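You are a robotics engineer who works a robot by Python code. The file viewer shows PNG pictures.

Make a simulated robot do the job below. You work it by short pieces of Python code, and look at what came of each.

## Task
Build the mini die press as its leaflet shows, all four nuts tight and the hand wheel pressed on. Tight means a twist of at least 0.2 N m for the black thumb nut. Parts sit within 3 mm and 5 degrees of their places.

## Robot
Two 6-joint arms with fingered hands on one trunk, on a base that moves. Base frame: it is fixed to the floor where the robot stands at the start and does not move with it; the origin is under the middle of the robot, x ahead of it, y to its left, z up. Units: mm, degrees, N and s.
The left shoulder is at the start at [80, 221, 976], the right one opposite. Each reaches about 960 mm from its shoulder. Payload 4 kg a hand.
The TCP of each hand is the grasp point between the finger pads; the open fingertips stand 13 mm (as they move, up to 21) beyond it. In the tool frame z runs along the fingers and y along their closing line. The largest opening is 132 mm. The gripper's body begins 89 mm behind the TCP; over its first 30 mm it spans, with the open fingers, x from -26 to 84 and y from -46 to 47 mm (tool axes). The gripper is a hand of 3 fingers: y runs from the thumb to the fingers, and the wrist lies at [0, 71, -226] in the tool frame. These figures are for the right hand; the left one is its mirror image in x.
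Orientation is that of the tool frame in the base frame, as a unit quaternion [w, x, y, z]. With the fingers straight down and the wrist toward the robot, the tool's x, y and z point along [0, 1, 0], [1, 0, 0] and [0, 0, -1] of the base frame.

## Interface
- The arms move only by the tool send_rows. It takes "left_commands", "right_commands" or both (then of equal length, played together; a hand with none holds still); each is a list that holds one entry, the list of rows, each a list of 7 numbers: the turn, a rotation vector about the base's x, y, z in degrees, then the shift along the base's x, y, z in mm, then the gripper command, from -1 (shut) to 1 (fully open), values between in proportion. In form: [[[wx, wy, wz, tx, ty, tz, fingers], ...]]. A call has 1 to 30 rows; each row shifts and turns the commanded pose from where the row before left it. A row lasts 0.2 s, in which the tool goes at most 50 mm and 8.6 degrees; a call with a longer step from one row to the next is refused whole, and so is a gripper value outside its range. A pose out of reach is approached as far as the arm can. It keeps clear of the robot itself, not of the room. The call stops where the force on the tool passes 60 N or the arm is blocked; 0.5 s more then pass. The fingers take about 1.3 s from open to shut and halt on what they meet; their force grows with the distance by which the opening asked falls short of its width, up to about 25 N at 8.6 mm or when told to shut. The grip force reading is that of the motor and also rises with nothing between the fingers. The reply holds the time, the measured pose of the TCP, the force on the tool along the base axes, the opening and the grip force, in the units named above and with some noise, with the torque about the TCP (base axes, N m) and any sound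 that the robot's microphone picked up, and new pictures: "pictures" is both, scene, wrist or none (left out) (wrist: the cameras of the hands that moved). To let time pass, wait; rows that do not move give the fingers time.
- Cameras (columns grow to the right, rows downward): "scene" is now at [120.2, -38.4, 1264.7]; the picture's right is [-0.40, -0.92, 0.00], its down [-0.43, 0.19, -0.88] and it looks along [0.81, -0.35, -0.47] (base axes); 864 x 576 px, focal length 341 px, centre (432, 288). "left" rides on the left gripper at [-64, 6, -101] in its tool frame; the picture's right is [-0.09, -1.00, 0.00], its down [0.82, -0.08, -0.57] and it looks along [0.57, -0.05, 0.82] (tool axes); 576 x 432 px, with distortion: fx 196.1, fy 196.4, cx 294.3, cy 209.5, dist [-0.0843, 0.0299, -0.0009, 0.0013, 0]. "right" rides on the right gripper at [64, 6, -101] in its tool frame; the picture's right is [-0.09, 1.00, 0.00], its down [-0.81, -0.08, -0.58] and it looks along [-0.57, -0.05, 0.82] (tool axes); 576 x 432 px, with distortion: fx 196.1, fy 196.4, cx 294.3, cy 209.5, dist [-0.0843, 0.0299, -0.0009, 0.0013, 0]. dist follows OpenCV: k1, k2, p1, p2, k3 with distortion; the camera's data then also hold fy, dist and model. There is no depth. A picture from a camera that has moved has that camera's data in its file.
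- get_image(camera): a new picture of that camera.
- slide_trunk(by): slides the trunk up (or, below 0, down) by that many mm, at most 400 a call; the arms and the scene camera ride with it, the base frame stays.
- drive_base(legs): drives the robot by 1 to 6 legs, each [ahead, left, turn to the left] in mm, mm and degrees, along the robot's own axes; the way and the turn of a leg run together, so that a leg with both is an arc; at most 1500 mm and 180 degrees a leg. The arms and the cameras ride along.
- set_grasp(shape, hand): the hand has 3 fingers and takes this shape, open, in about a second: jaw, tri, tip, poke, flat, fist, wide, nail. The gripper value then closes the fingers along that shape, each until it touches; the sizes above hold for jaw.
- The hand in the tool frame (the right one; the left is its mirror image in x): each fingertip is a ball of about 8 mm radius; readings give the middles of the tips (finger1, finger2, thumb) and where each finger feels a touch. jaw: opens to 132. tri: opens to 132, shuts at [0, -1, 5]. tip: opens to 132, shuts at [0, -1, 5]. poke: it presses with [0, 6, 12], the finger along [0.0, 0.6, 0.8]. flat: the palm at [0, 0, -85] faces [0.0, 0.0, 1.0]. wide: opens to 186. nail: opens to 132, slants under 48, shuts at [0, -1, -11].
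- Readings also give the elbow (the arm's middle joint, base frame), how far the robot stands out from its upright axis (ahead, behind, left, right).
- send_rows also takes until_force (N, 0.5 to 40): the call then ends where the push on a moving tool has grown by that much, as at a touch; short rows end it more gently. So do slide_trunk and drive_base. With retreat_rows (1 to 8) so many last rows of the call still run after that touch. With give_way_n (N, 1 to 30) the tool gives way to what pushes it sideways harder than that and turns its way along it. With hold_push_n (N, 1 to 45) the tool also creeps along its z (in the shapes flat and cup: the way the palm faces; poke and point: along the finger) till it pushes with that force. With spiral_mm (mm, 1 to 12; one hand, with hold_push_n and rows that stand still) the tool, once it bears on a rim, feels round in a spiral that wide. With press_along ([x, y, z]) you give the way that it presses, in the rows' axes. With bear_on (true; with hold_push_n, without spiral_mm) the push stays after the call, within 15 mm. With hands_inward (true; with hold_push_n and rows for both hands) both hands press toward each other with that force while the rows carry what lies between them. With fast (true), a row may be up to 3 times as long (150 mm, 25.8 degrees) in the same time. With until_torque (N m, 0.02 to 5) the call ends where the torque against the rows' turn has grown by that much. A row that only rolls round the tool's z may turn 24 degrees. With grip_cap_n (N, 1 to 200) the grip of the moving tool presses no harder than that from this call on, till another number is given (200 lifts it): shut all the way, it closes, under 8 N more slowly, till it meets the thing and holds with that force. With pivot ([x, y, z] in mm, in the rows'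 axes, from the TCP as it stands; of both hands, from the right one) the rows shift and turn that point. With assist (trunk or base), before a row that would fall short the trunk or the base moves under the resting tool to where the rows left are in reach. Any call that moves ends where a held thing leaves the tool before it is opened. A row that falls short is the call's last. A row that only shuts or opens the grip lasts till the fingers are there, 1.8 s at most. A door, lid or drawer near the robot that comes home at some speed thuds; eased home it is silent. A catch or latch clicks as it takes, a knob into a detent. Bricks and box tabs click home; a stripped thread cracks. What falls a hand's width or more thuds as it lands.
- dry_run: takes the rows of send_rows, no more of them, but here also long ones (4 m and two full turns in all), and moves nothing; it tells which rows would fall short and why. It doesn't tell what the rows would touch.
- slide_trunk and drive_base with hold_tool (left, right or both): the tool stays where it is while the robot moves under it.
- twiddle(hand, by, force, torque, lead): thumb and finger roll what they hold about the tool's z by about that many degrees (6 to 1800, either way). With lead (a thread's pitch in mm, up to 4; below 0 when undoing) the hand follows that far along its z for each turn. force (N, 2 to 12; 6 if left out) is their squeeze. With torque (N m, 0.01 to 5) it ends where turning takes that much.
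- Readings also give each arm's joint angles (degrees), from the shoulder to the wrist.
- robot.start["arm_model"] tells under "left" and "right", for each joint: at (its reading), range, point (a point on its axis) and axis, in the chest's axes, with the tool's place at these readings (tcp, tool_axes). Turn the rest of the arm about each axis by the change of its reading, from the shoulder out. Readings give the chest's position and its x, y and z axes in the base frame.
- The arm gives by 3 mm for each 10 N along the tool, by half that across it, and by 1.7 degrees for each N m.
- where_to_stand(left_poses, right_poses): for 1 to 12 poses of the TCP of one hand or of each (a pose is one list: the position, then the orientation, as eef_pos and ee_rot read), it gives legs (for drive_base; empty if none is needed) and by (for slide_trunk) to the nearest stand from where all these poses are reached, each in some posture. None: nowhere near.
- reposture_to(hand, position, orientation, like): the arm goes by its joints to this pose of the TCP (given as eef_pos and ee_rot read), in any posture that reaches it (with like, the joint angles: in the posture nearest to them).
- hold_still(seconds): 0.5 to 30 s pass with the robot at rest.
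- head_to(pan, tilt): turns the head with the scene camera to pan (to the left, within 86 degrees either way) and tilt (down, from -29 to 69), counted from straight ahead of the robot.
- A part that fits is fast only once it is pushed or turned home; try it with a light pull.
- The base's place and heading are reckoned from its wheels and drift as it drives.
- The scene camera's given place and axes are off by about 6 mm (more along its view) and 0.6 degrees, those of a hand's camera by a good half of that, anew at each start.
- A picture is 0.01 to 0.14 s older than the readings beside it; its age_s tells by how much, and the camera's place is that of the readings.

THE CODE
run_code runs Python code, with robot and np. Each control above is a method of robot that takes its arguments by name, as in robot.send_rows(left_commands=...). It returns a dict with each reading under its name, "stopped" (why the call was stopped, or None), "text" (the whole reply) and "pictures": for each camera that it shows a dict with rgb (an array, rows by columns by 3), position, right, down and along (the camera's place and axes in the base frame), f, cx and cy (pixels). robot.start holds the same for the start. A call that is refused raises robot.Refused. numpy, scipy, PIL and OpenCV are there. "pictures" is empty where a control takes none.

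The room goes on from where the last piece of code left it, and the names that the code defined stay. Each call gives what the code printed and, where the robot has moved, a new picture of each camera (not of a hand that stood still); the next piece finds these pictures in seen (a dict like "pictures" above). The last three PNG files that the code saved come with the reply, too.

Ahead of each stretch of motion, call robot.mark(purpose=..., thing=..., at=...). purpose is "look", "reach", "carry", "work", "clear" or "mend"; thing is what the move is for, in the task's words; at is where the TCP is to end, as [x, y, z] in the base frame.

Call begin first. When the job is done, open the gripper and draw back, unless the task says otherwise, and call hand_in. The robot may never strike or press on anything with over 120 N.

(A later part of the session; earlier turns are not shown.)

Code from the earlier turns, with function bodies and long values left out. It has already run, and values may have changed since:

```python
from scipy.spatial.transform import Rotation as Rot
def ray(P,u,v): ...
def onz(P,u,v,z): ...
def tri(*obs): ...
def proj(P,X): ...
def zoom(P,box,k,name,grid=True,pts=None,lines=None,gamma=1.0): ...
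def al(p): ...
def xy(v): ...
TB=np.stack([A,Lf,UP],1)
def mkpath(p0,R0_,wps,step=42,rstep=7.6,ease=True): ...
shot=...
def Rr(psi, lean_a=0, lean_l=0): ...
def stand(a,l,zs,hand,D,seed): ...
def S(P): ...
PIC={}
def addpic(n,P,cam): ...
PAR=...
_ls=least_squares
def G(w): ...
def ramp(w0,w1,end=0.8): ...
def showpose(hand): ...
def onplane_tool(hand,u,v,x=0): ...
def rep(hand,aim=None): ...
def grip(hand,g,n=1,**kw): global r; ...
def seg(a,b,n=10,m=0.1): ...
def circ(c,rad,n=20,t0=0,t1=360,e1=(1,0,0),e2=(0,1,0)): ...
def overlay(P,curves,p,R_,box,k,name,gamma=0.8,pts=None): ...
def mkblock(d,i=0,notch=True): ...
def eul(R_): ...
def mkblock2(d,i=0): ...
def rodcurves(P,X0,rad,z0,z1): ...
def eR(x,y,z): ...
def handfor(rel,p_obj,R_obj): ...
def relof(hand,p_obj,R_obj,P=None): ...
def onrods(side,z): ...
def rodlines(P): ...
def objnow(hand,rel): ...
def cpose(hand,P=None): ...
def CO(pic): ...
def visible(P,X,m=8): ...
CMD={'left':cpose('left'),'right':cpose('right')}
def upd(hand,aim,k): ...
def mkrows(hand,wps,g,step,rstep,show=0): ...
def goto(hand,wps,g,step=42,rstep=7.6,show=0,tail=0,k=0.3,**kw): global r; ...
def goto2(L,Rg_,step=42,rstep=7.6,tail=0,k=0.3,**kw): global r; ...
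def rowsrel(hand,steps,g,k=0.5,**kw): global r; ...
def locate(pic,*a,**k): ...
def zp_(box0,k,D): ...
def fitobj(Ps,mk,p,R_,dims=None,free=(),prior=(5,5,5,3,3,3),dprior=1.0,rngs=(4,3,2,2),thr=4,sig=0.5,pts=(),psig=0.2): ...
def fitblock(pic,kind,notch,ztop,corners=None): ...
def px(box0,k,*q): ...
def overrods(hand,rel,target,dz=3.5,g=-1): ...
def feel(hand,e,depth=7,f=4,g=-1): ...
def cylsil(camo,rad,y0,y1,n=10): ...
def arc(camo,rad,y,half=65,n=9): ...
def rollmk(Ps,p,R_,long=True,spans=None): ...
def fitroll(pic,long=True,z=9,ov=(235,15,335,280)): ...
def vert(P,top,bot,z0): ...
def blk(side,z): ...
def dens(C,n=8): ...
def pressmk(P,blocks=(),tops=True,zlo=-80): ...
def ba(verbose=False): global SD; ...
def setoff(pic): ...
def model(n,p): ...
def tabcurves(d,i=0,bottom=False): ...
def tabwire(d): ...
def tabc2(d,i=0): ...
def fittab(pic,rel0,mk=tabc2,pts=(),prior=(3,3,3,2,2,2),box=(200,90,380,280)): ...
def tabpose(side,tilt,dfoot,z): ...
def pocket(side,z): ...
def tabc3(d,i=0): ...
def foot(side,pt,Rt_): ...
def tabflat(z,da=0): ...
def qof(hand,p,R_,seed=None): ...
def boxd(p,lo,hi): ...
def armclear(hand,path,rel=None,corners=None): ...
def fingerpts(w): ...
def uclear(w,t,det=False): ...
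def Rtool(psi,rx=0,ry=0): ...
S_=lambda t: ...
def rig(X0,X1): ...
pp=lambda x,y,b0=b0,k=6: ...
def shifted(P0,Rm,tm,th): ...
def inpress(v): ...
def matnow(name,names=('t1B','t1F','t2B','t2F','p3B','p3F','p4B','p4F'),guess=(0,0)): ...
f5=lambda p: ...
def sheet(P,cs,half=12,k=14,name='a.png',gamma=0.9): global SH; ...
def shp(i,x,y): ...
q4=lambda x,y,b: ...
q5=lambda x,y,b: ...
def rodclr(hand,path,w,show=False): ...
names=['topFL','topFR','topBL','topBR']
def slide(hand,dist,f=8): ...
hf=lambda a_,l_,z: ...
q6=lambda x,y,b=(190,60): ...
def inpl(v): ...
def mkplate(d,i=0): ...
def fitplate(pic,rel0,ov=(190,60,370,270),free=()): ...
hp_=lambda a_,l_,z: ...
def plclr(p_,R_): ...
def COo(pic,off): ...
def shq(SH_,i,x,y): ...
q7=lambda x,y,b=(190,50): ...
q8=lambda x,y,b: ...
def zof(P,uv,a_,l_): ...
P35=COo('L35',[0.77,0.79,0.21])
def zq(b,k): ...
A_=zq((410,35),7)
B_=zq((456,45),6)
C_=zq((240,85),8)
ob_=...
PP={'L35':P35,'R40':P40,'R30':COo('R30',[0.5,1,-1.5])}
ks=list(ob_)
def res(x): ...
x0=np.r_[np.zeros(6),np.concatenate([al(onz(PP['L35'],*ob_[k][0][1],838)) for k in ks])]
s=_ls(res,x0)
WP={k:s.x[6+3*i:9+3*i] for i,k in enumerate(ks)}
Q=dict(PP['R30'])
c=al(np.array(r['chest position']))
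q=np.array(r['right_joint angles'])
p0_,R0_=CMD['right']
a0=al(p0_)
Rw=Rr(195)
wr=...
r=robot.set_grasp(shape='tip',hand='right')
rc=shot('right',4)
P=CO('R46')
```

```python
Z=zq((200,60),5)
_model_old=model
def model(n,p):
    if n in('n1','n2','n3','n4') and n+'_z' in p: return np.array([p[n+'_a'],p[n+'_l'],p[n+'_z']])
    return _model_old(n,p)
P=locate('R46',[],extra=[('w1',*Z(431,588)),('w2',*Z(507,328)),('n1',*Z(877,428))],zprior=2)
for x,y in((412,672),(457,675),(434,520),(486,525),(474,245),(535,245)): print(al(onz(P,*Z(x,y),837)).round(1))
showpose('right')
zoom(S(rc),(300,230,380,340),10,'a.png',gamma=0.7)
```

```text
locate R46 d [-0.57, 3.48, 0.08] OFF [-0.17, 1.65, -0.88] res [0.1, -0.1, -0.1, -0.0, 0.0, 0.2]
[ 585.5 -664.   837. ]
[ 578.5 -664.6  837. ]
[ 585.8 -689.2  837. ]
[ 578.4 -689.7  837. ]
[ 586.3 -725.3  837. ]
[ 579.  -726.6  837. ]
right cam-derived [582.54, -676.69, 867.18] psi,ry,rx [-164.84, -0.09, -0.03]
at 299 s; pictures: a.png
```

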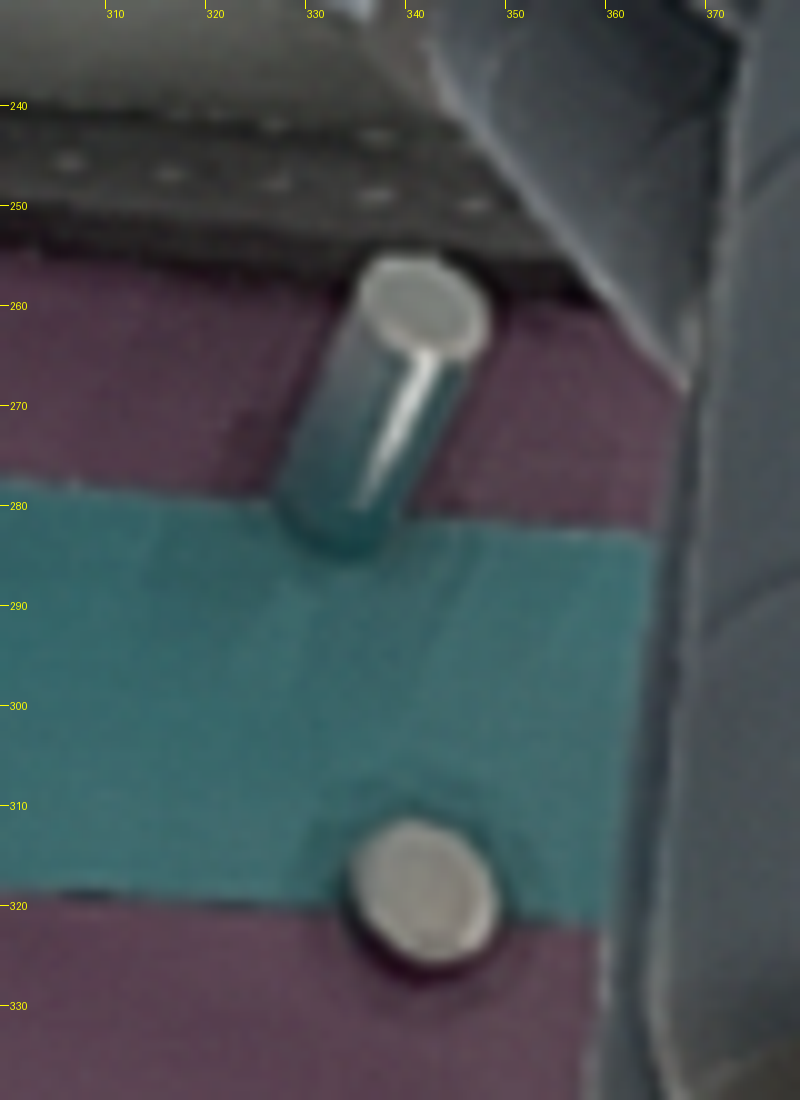

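```python
Rq=Rr(181)
def downpick(a_,l_,R_,w,zs=848,zmid=858):
    goto('right',[(xy([a_,l_,zmid]),R_),(xy([a_,l_,zs]),R_)],G(w),step=10,k=0.6)
    p_=al(cpose('right')[0]);c_=(np.array([a_,l_])-p_[:2])*0.7;n=int(np.ceil((p_[2]-838)/1.5))
    rowsrel('right',[(c_[0],c_[1],-1.5)]+[(0,0,-1.5)]*n,G(w),until_force=2)
    print(r['right_fingertips'])
downpick(582.8,-680,Rq,36)
rc=shot('right',4);addpic('R47',rc,'right');P=CO('R47')
zoom(S(rc),(220,120,360,260),7,'a.png',pts=[proj(P,xy(WP[n]))[0] for n in('w1','w2','n1')]+[proj(P,cpose('right')[0]+cpose('right')[1]@[0,0,3])[0]])
```

```text
t 300.4 right stopped:None F [ 0.8  0.1 -0.5] T [0.03, -0.04, -0.02] w 36.7 g 0.1 at [581.15, -678.14, 848.46] err [-1.65, 1.86, 0.46] rot [0.31, 0.05, 0.21]
t 302.1 right stopped:stopped in row 6 (right hand): the force on the tool changed by as much as was asked; the commanded pose now lies on the row's line, as far along as the tool got F [ 0.4 -0.   0.5] T [-0.02, 0.02, 0.0] w 36.6 g 0.1 at [581.75, -680.24, 842.44] err [-1.22, -0.06, 6.16] rot [0.11, 0.07, 0.11]
  > right_touch: [[14.7, 24.7, 13.5], -, -]
  > stopped in row 6 (right hand): the force on the tool changed by as much as was asked; the commanded pose now lies on the row's line, as far along as the tool got
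[[12.4, 25.8, 4.6], [-12.4, 25.8, 5.3], [0.4, -26.7, 4.4]]
at 302 s; pictures: scene, right, a.png
```

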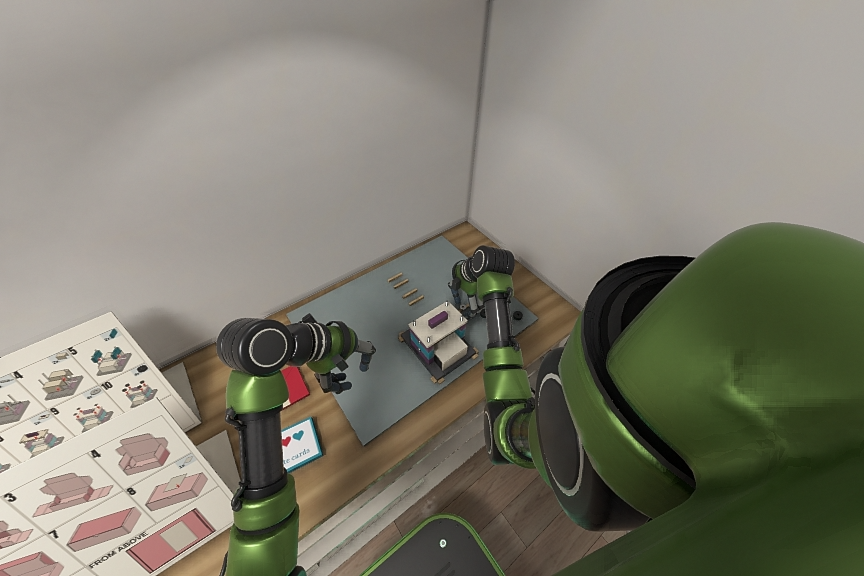

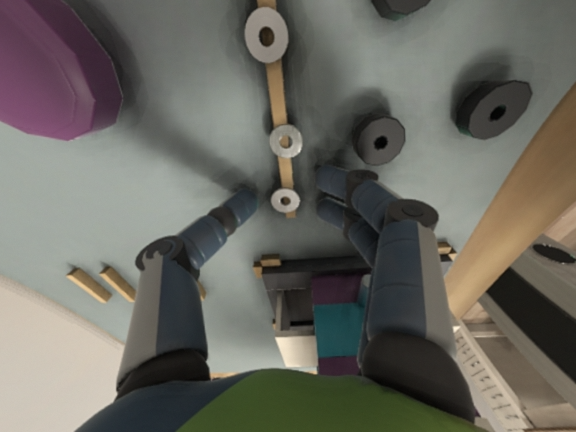

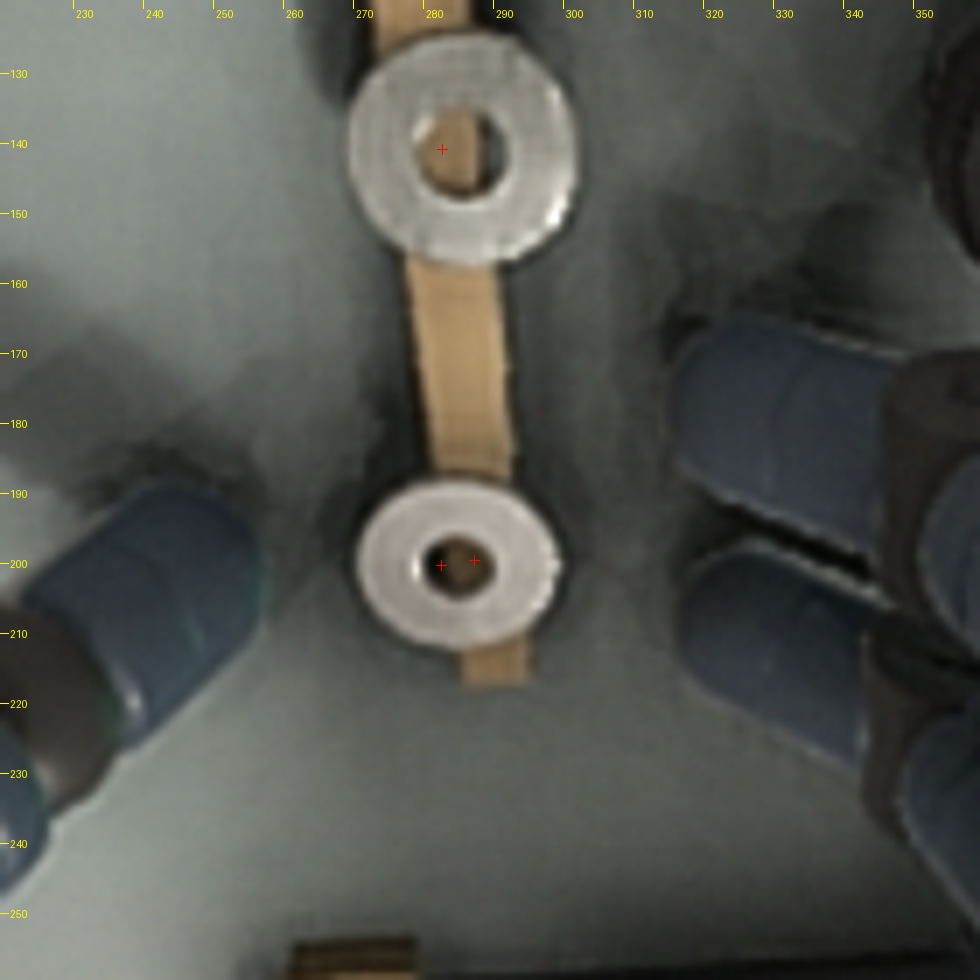

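```python
grip('right',-1,n=2,grip_cap_n=6)
rc=shot('right',4);addpic('R48',rc,'right')
zoom(S(rc),(220,120,360,260),7,'a.png')
```

```text
t 303.1 right stopped:None F [-0.4  0.7  0.9] T [0.02, -0.02, 0.03] w 15.8 g 0.1 at [582.31, -679.42, 842.84]
  > right_touch: [-, -, [2.8, -18.5, 13.7]]
  tips [[12.1, 15.5, 4.5], [-12.1, 14.8, 5.4], [0.0, -17.0, 4.2]]
at 303 s; pictures: scene, right, a.png
```

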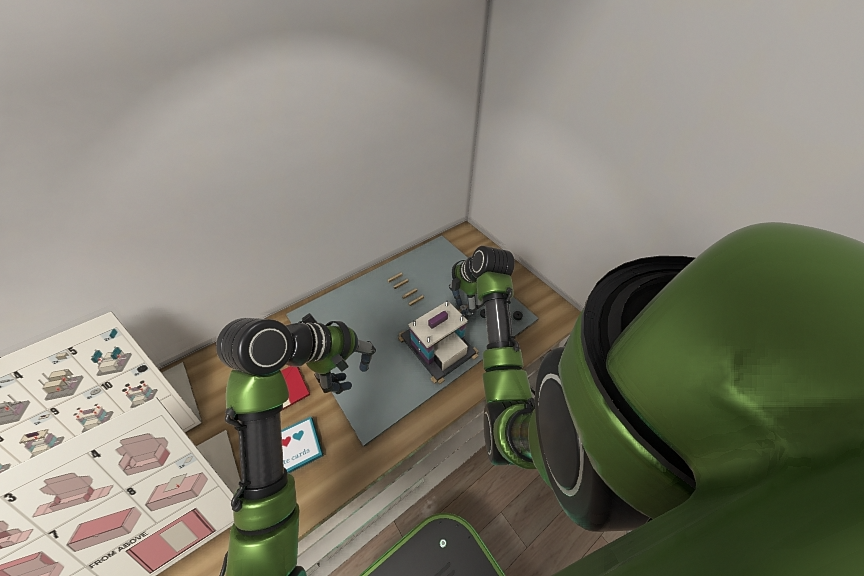

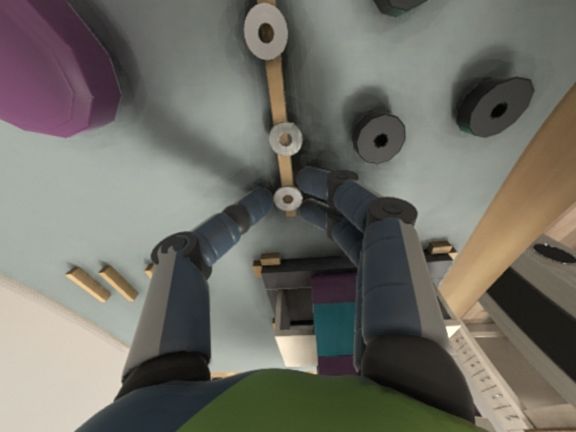

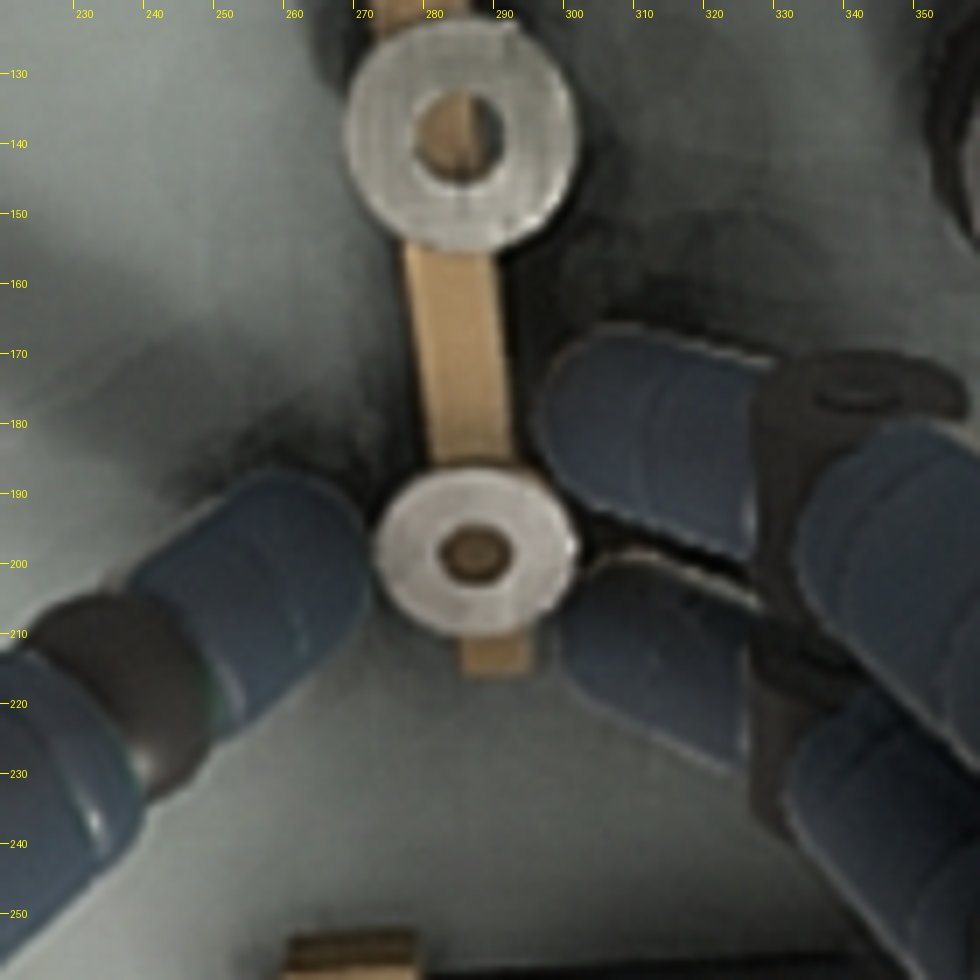

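```python
grip('right',-1,n=4)
rc=shot('right',4);addpic('R48',rc,'right')
zoom(S(rc),(220,120,360,260),7,'a.png')
```

```text
t 304.2 right stopped:None F [-0.4  0.6  0.6] T [-0.03, 0.03, -0.01] w 10.1 g 5.8 at [582.12, -679.46, 842.55]
  > right_touch: [[8.6, 6.4, 4.6], [-7.7, 5.6, 5.5], [1.2, -6.3, 3.3]]
  tips [[11.6, 10.9, 5.2], [-11.7, 10.3, 5.9], [0.3, -13.1, 3.6]]
at 304 s; pictures: scene, right, a.png
```

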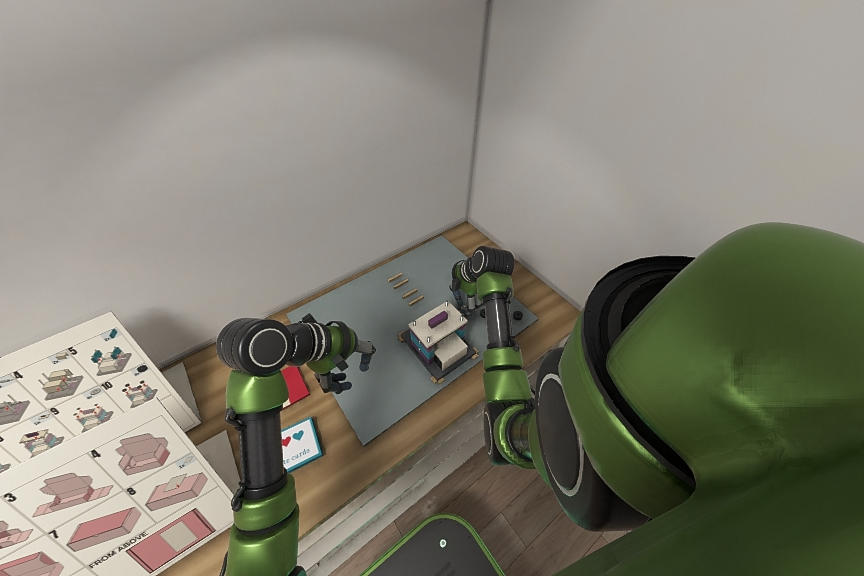

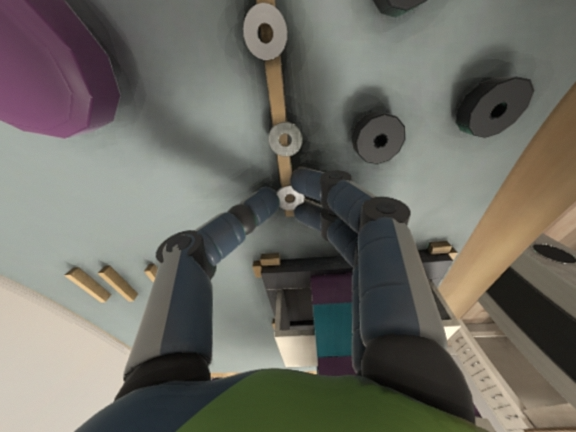

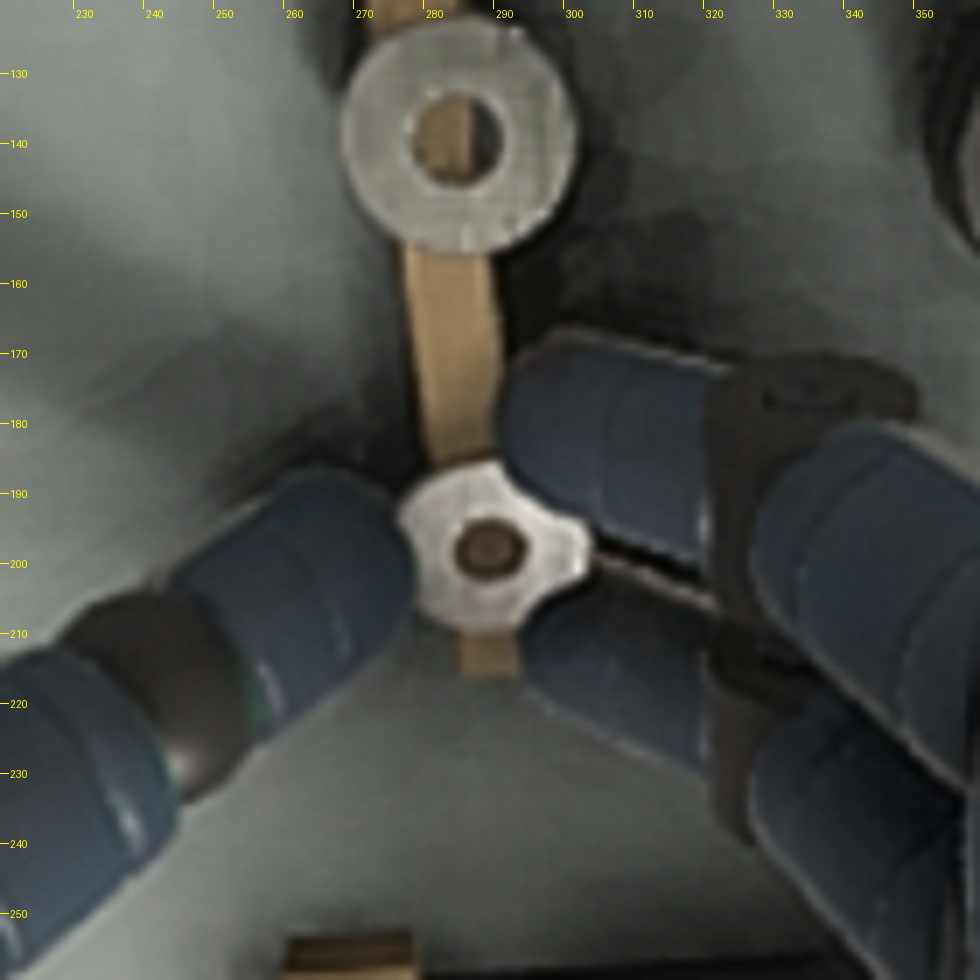

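```python
Rw=Rr(200);WREL=np.array([0.3,1.2,3.3])
def tcpfor(pt,R_,rel): return xy(pt)-R_@rel,R_
def rodtop(n,dz=0): return model('top'+n,PAR)+[0,0,dz]
def carryw(n,dz=16,rel=None,R_=None,step=38):
    rel=WREL if rel is None else rel;R_=Rw if R_ is None else R_
    p0_,R0_=CMD['right'];a0=al(p0_);t_=rodtop(n);u=(t_[:2]-a0[:2]);L=np.linalg.norm(u);u/=L
    # first rod line crossing
    f=min(1,max(0,(-640-a0[1])/(t_[1]-a0[1])));m=a0[:2]+u*L*f
    wps=[(xy(a0+[0,0,14]),R0_),(xy(np.r_[a0[:2]*0.75+m*0.25,930]),Rot.from_matrix(R_@R0_.T).__pow__(0.4).as_matrix()@R0_),(xy(np.r_[m,980]),R_)]
    if n[1]=='L': wps.append((xy(np.r_[t_[:2]-u*30,986]),R_))
    wps.append(tcpfor(rodtop(n,dz),R_,rel))
    return wps
def plateclr(path,w):
    h=w/2+8;T=[[12,h,5,9],[-12,h,5,9],[0,-h,4,9],[12,h*.8+29,-42,14],[-12,h*.8+29,-42,14],[0,-h*.8-29,-42,15],[64,6,-101,22]]
    print('press clearance',[round(min(min(boxd(inpress(al(p_+R_@t_[:3])),lo,hi) for lo,hi in(([-38,-60,830],[38,60,936]),([-7,-25,930],[7,25,957]),([-5,-84,863],[5,0,873])))-t_[3] for t_ in T)) for p_,R_ in path])
CMD['right']=cpose('right')
wps=carryw('BL');path=mkpath(*CMD['right'],wps,19);rodclr('right',path,10);plateclr(path,10)
robot.mark(purpose='carry',thing='washer',at=[float(x) for x in xy(rodtop('BL',-2))])
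goto('right',wps,-1,step=38,tail=1,k=0.7)
rc=shot('right',4);addpic('R49',rc,'right');P=CO('R49')
zoom(S(rc),(190,20,410,240),5,'a.png',pts=[proj(P,xy(model(n,PAR)))[0] for n in names])
lc=shot('left',4);addpic('L47',lc,'left');PL=CO('L47');zoom(S(lc),(440,60,576,200),8,'c.png',pts=[proj(PL,xy(model(n,PAR)))[0] for n in names])
```

```text
rod clearance [40, 47, 53, 53, 50, 46, 40, 34, 24, 15, 16, 16, 24, 34, 22, 12, 9]
press clearance [26, 37, 37, 42, 42, 38, 35, 36, 34, 33, 22, 18, 17, 17, 16, 12, 10]
rows 9 min margin 13 max joint step 7
t 306.5 right stopped:None F [-1.   0.2  0.2] T [0.04, -0.0, 0.0] w 10.0 g 5.5 at [561.11, -501.39, 971.55] err [1.66, -0.56, -0.49] rot [-0.27, 0.08, -0.14]
  > right_touch: [[6.6, 6.4, 4.9], [-6.9, 6.0, 5.2], [0.4, -7.5, 4.1]]
at 306 s; pictures: scene, right, a.png, c.png
```

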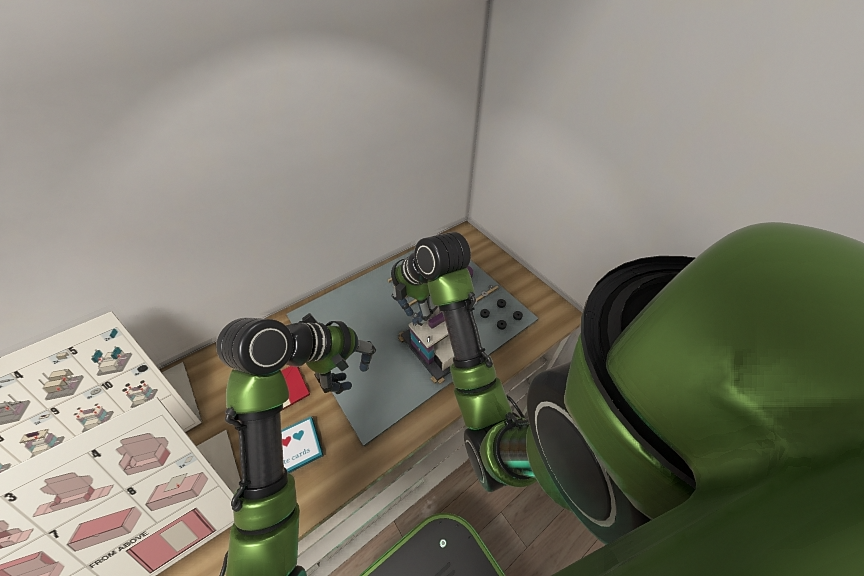

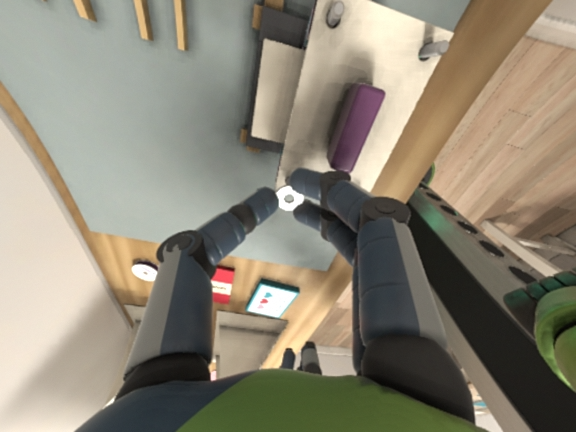

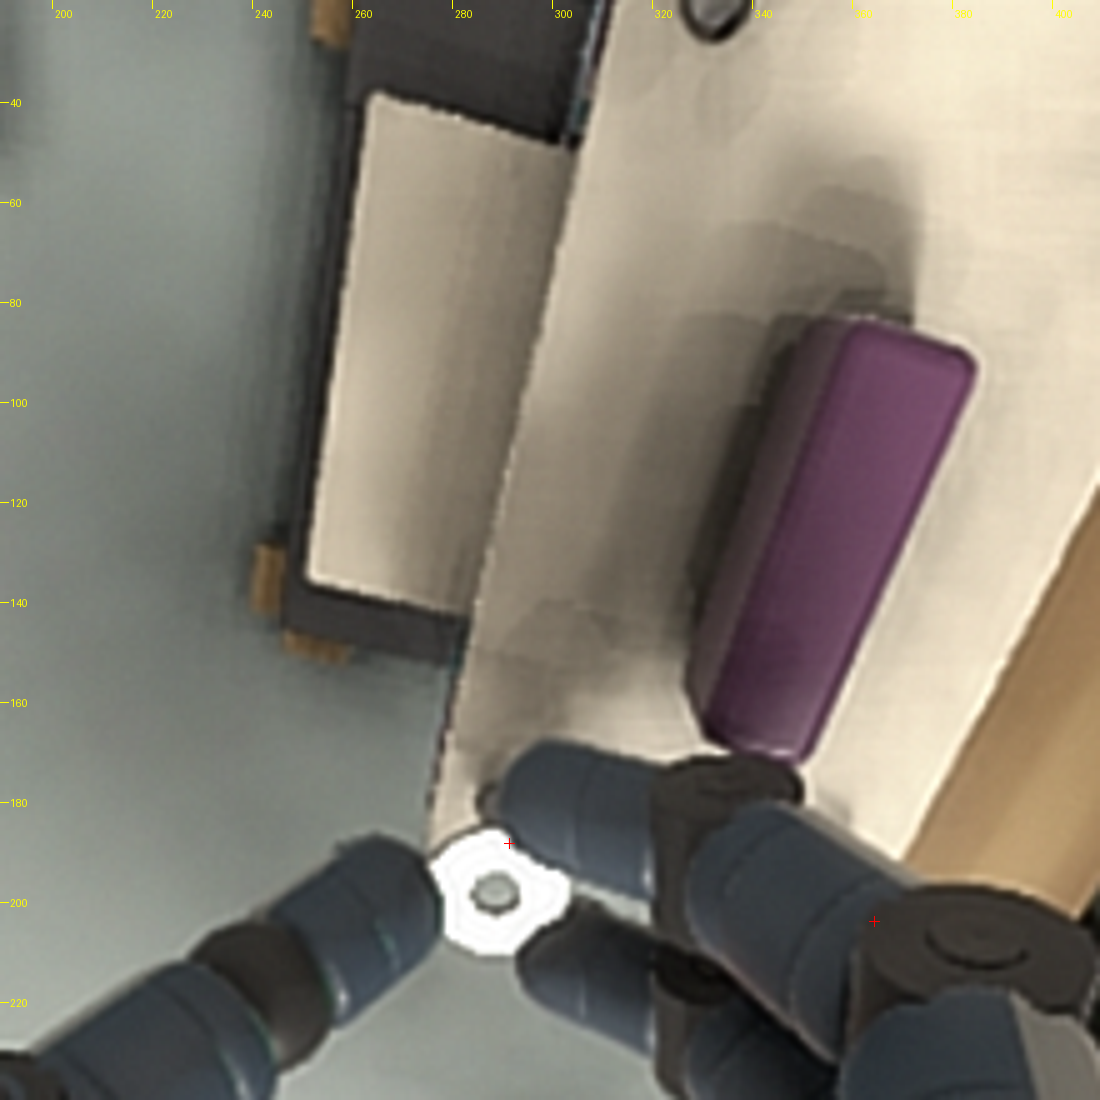

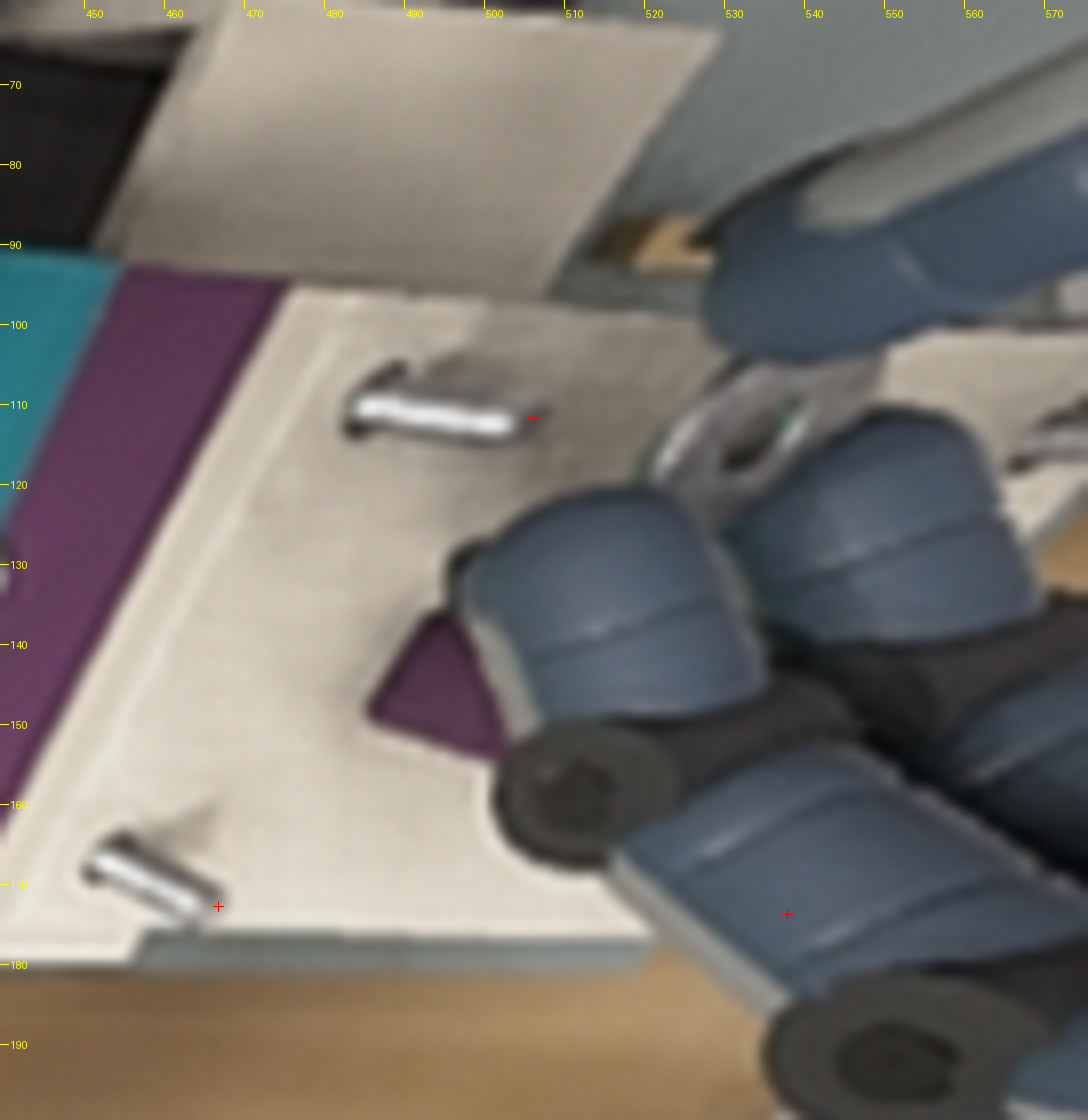

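```python
sheet(rc,[proj(P,xy(model(n,PAR)))[0]+[0,d] for n,d in (('topBR',8),('topFR',0))]+[(289,198)],half=14,k=12,name='a.png');SHa=list(SH)
sheet(lc,[proj(PL,xy(model(n,PAR)))[0] for n in ('topBL','topFL')]+[(535,114)],half=14,k=12,name='b.png');SHb=list(SH)
print([proj(P,xy(model(n,PAR)))[0] for n in ('topBR','topFR')])
```

```text
[array([342.9,   1. ]), array([449.8,  41.3])]
at 306 s; pictures: a.png, b.png
```

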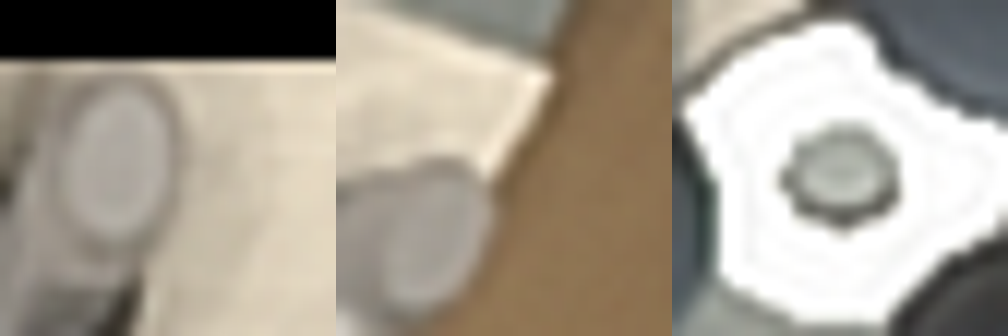

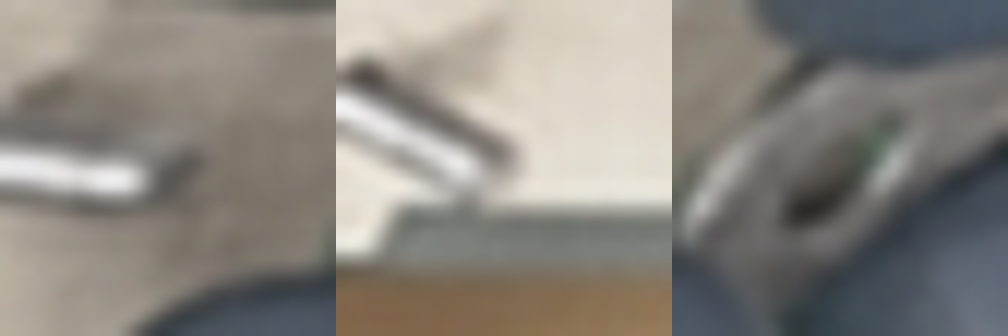

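```python
P=locate('R49',[],extra=[('topBR',*shq(SHa,0,118,160)),('topFR',*shq(SHa,1,440,238))],zprior=1.0)
PL=locate('L47',[],extra=[('topBL',*shq(SHb,0,175,172)),('topFL',*shq(SHb,1,499,177))],zprior=1.0)
uw=shq(SHa,2,841,177);ul=shq(SHb,2,848,172)
X,e_=tri((P,*uw),(PL,*ul))[:2];print(al(X),e_,al(X)-rodtop('BL'))
ph,Rh=cpose('right',PIC['R49'][0]);print('in tool',Rh.T@(X-ph))
def intool(P,uv,ph,Rh,z):
    d=ray(P,*uv) ; o=np.array(P['position']);dl=Rh.T@d;ol=Rh.T@(o-ph);return ol+dl*(z-ol[2])/dl[2]
for z in (2,3,4,5): print(intool(P,uw,ph,Rh,z))
P48=CO('R48');ph8,Rh8=cpose('right',PIC['R48'][0]);print('at pick',intool(P48,zq((220,120),7)(489,549),ph8,Rh8,842.55-839.3))
```

```text
locate R49 d [-1.14, -2.33, 0.21] OFF [-1.31, -0.69, -0.67] res [0.1, -0.4, -0.1, 0.5]
locate L47 d [-0.0, -1.27, -0.71] OFF [1.14, -0.23, -0.88] res [-0.2, 0.1, 0.3, -0.1]
[ 559.3 -505.3  969.3] [0.2, 0.2] [ 0.9 -3.7 16.6]
in tool [1.2 1.1 2.5]
Traceback (most recent call last):
  File "code181", line 9, in <module>
    for z in (2,3,4,5): print(intool(P,uw,ph,Rh,z))
                              ~~~~~~^^^^^^^^^^^^^^
  File "code181", line 8, in intool
    d=ray(P,*uv) ; o=np.array(P['position']);dl=Rh.T@d;ol=Rh.T@(o-ph);return ol+dl*(z-ol[2])/dl[2]
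                                                ~~~~^~
ValueError: matmul: Input operand 1 has a mismatch in its core dimension 0, with gufunc signature (n?,k),(k,m?)->(n?,m?) (size 2 is different from 3)
at 306 s; pictures: none, as the robot has not moved
```

```python
def intool(P,uv,ph,Rh,z):
    o,d=ray(P,*uv);dl=Rh.T@d;ol=Rh.T@(o-ph);return ol+dl*(z-ol[2])/dl[2]
for z in (2,3,4): print(intool(P,uw,ph,Rh,z))
P48=CO('R48');ph8,Rh8=cpose('right',PIC['R48'][0]);print('at pick',intool(P48,zq((220,120),7)(489,549),ph8,Rh8,842.55-839.3))
wrel=Rh.T@(X-ph)
goto('right',[tcpfor(rodtop('BL',10),Rw,wrel),tcpfor(rodtop('BL',4.5),Rw,wrel)],-1,step=7,k=0.8)
rc=shot('right',4);addpic('R50',rc,'right');P=CO('R50');lc=shot('left',4);addpic('L48',lc,'left');PL=CO('L48')
ph,Rh=cpose('right',rc);Xp=ph+Rh@wrel;print(al(Xp)-rodtop('BL'))
zoom(S(rc),(260,170,320,230),14,'a.png',pts=[proj(P,xy(rodtop('BL')))[0],proj(P,Xp)[0]],gamma=1.5)
zoom(S(lc),(475,85,545,145),14,'b.png',pts=[proj(PL,xy(rodtop('BL')))[0],proj(PL,Xp)[0]])
```

```text
[1.6 1.  2. ]
[0.9 0.9 3. ]
[0.3 0.9 4. ]
at pick [1.  1.4 3.2]
t 307.4 right stopped:None F [-0.2  0.6 -1.4] T [-0.02, -0.02, -0.03] w 10.0 g 5.6 at [559.72, -500.59, 960.32] err [0.63, -0.59, 0.62] rot [-0.14, 0.15, -0.12]
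  > right_touch: [[7.1, 6.9, 5.3], [-7.1, 5.1, 4.9], [0.7, -6.9, 3.7]]
[ 0.6 -0.6  5.1]
at 307 s; pictures: scene, right, a.png, b.png
```

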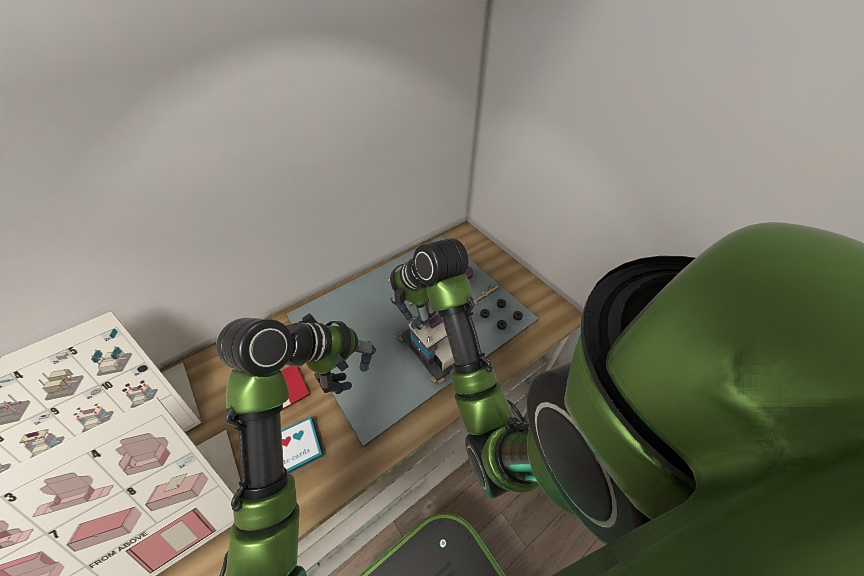

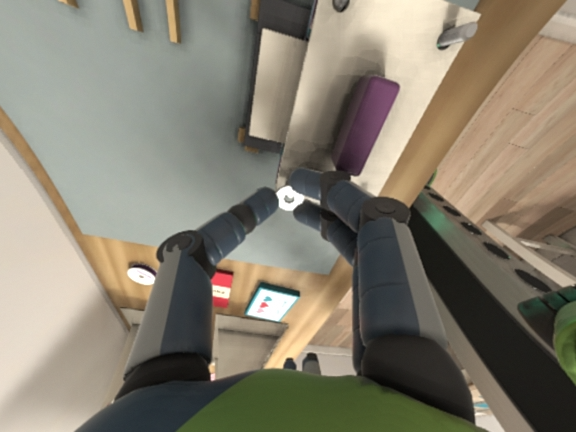

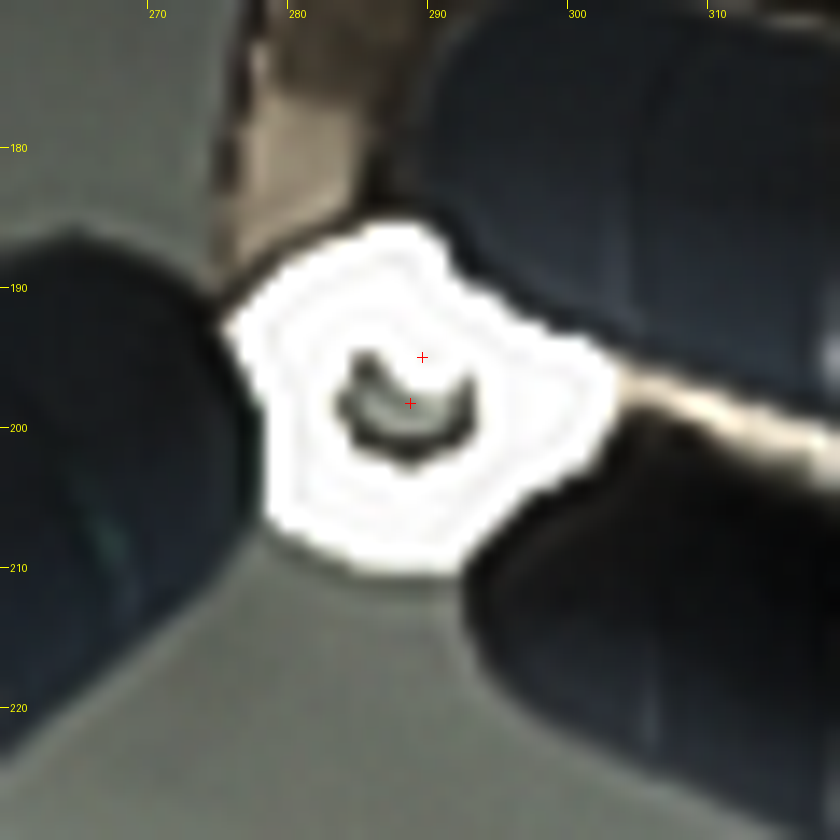

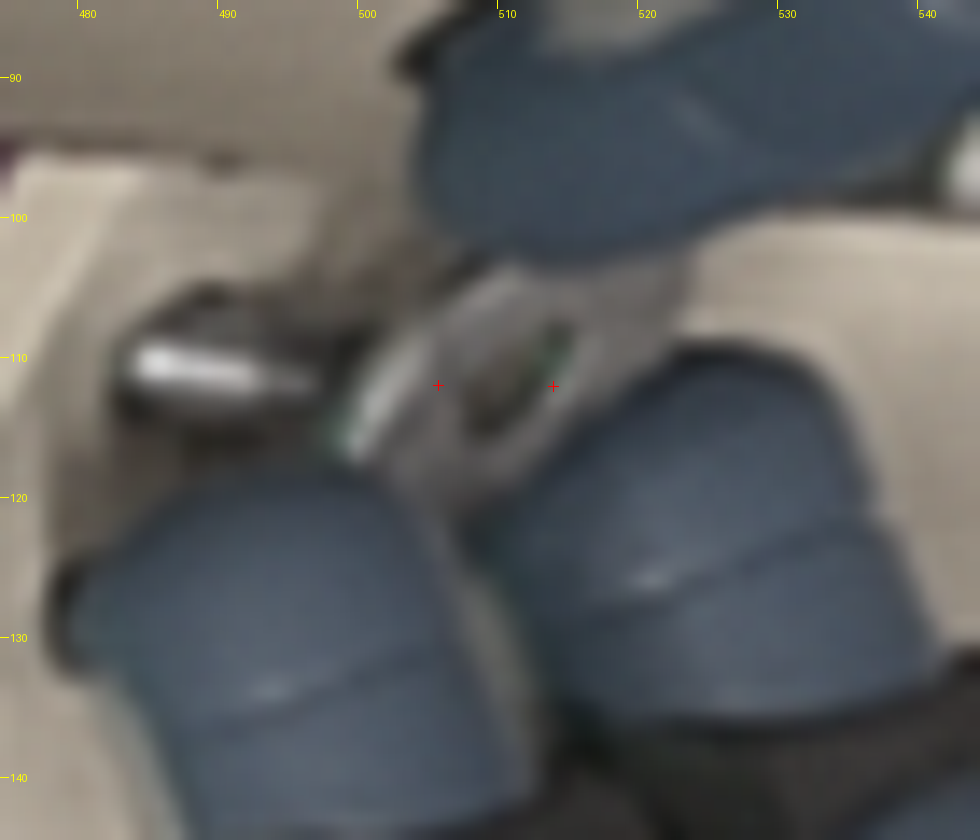

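```python
rowsrel('right',[(-0.4,0.1,-1.2),(0,0,-1.8),(0,0,-2),(0,0,-2),(0,0,-2),(0,0,-2.5)],-1,until_force=2)
rc=shot('right',4);addpic('R51',rc,'right');P=CO('R51');lc=shot('left',4)
ph,Rh=cpose('right',rc);Xp=ph+Rh@wrel;print(al(Xp)-rodtop('BL'))
zoom(S(rc),(260,170,320,230),14,'a.png',pts=[proj(P,xy(rodtop('BL')))[0],proj(P,Xp)[0]],gamma=1.5)
zoom(S(lc),(465,85,535,145),14,'b.png')
```

```text
t 308.9 right stopped:stopped in row 5 (right hand): the force on the tool changed by as much as was asked; the commanded pose now lies on the row's line, as far along as the tool got F [ 0.6 -0.1 -0.6] T [0.04, 0.03, 0.02] w 10.0 g 5.7 at [557.04, -501.35, 955.08] err [-2.15, -0.97, 6.38] rot [-0.07, 0.04, -0.08]
  > right_touch: [[7.3, 5.3, 4.3], [-7.0, 6.0, 5.3], [1.3, -6.7, 4.2]]
  > stopped in row 5 (right hand): the force on the tool changed by as much as was asked; the commanded pose now lies on the row's line, as far along as the tool got
[-2.1 -1.3 -0.1]
at 309 s; pictures: scene, right, a.png, b.png
```

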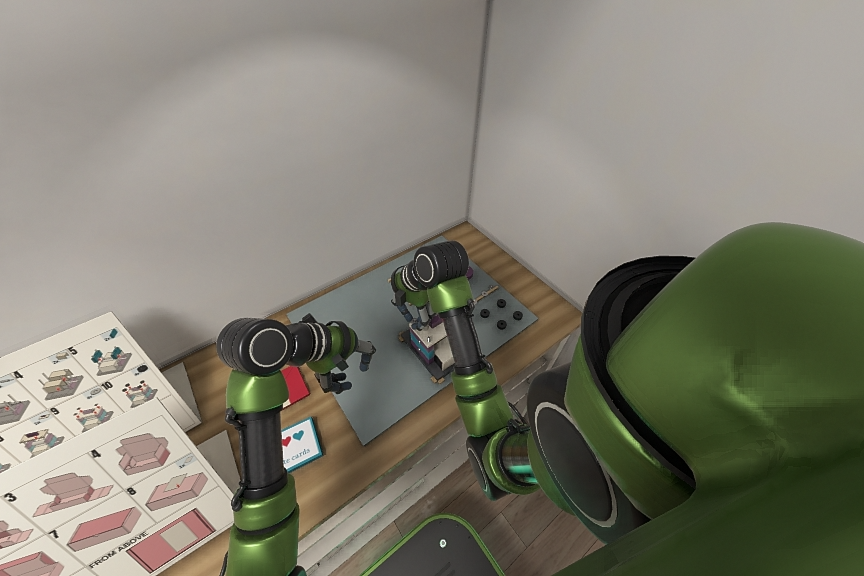

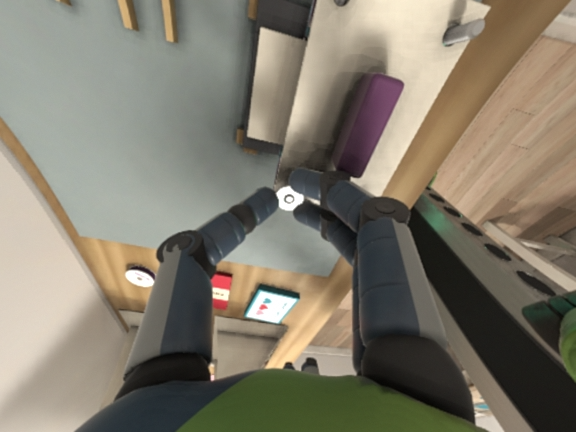

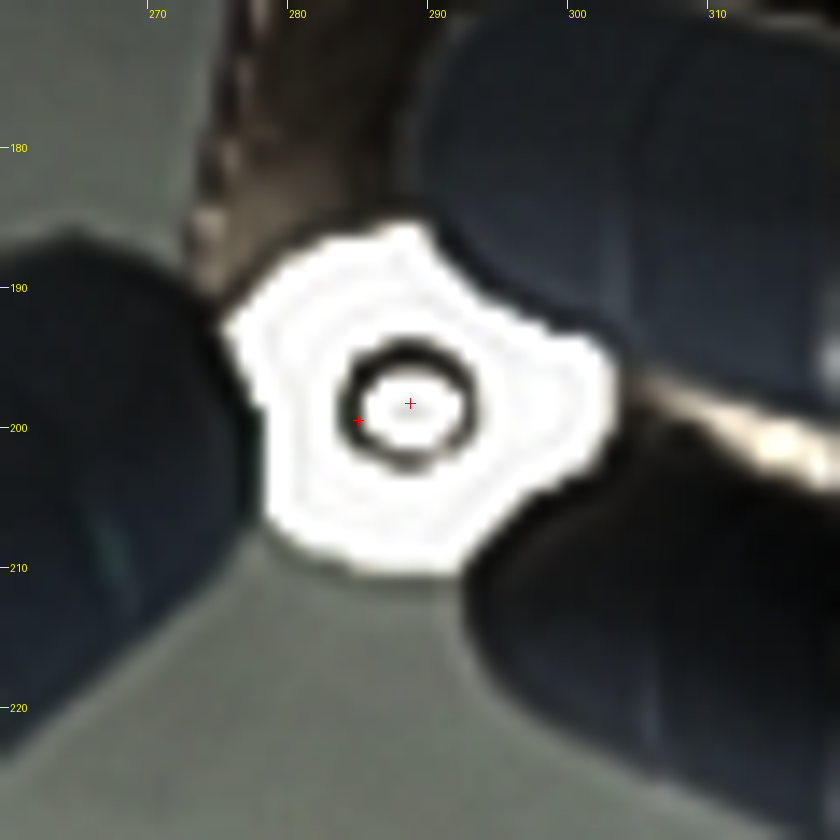

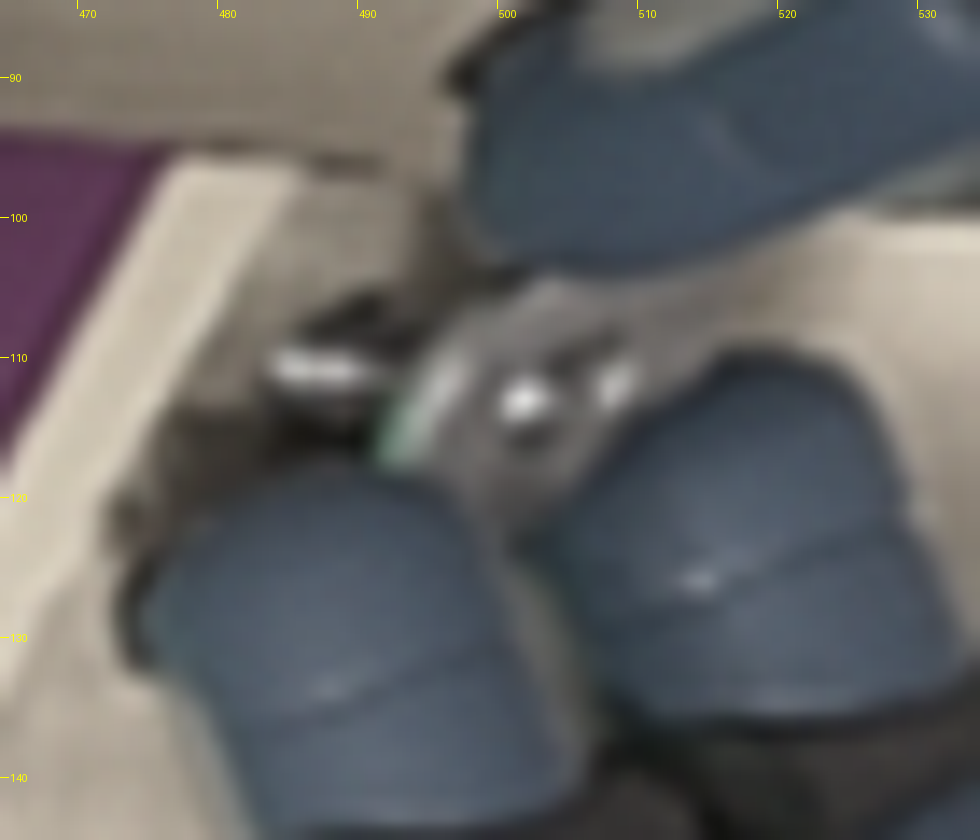

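```python
rowsrel('right',[(0,0,-1.5),(0,0,-2),(0,0,-1.5)],-1,until_force=3)
robot.mark(purpose='clear',thing='washer',at=[float(x) for x in cpose('right')[0]+[0,0,28]])
grip('right',G(20),grip_cap_n=10)
rc=shot('right',4);addpic('R52',rc,'right');lc=shot('left',4)
zoom(S(rc),(250,150,340,240),9,'a.png',gamma=1.0)
zoom(S(lc),(465,85,535,145),14,'b.png',gamma=0.8)
```

```text
t 310.1 right stopped:stopped in row 3 (right hand): the force on the tool changed by as much as was asked; the commanded pose now lies on the row's line, as far along as the tool got F [0.  0.  0.6] T [-0.05, 0.01, -0.05] w 10.0 g 5.6 at [558.09, -499.67, 954.82] err [1.05, 1.68, 4.74] rot [0.05, -0.05, -0.05]
  > right_touch: [[6.9, 7.7, 4.7], [-7.8, 6.4, 5.4], [0.7, -7.4, 3.6]]
  > stopped in row 3 (right hand): the force on the tool changed by as much as was asked; the commanded pose now lies on the row's line, as far along as the tool got
t 311.7 right stopped:None F [0.8 2.4 1.7] T [-0.06, 0.04, 0.0] w 18.2 g 0.0 at [558.03, -497.91, 953.08]
  > right_touch: [[17.1, 33.8, -3.9], -, -]
  tips [[11.7, 14.9, 4.5], [-11.8, 15.0, 4.9], [0.3, -17.5, 3.6]]
at 312 s; pictures: scene, right, a.png, b.png
```

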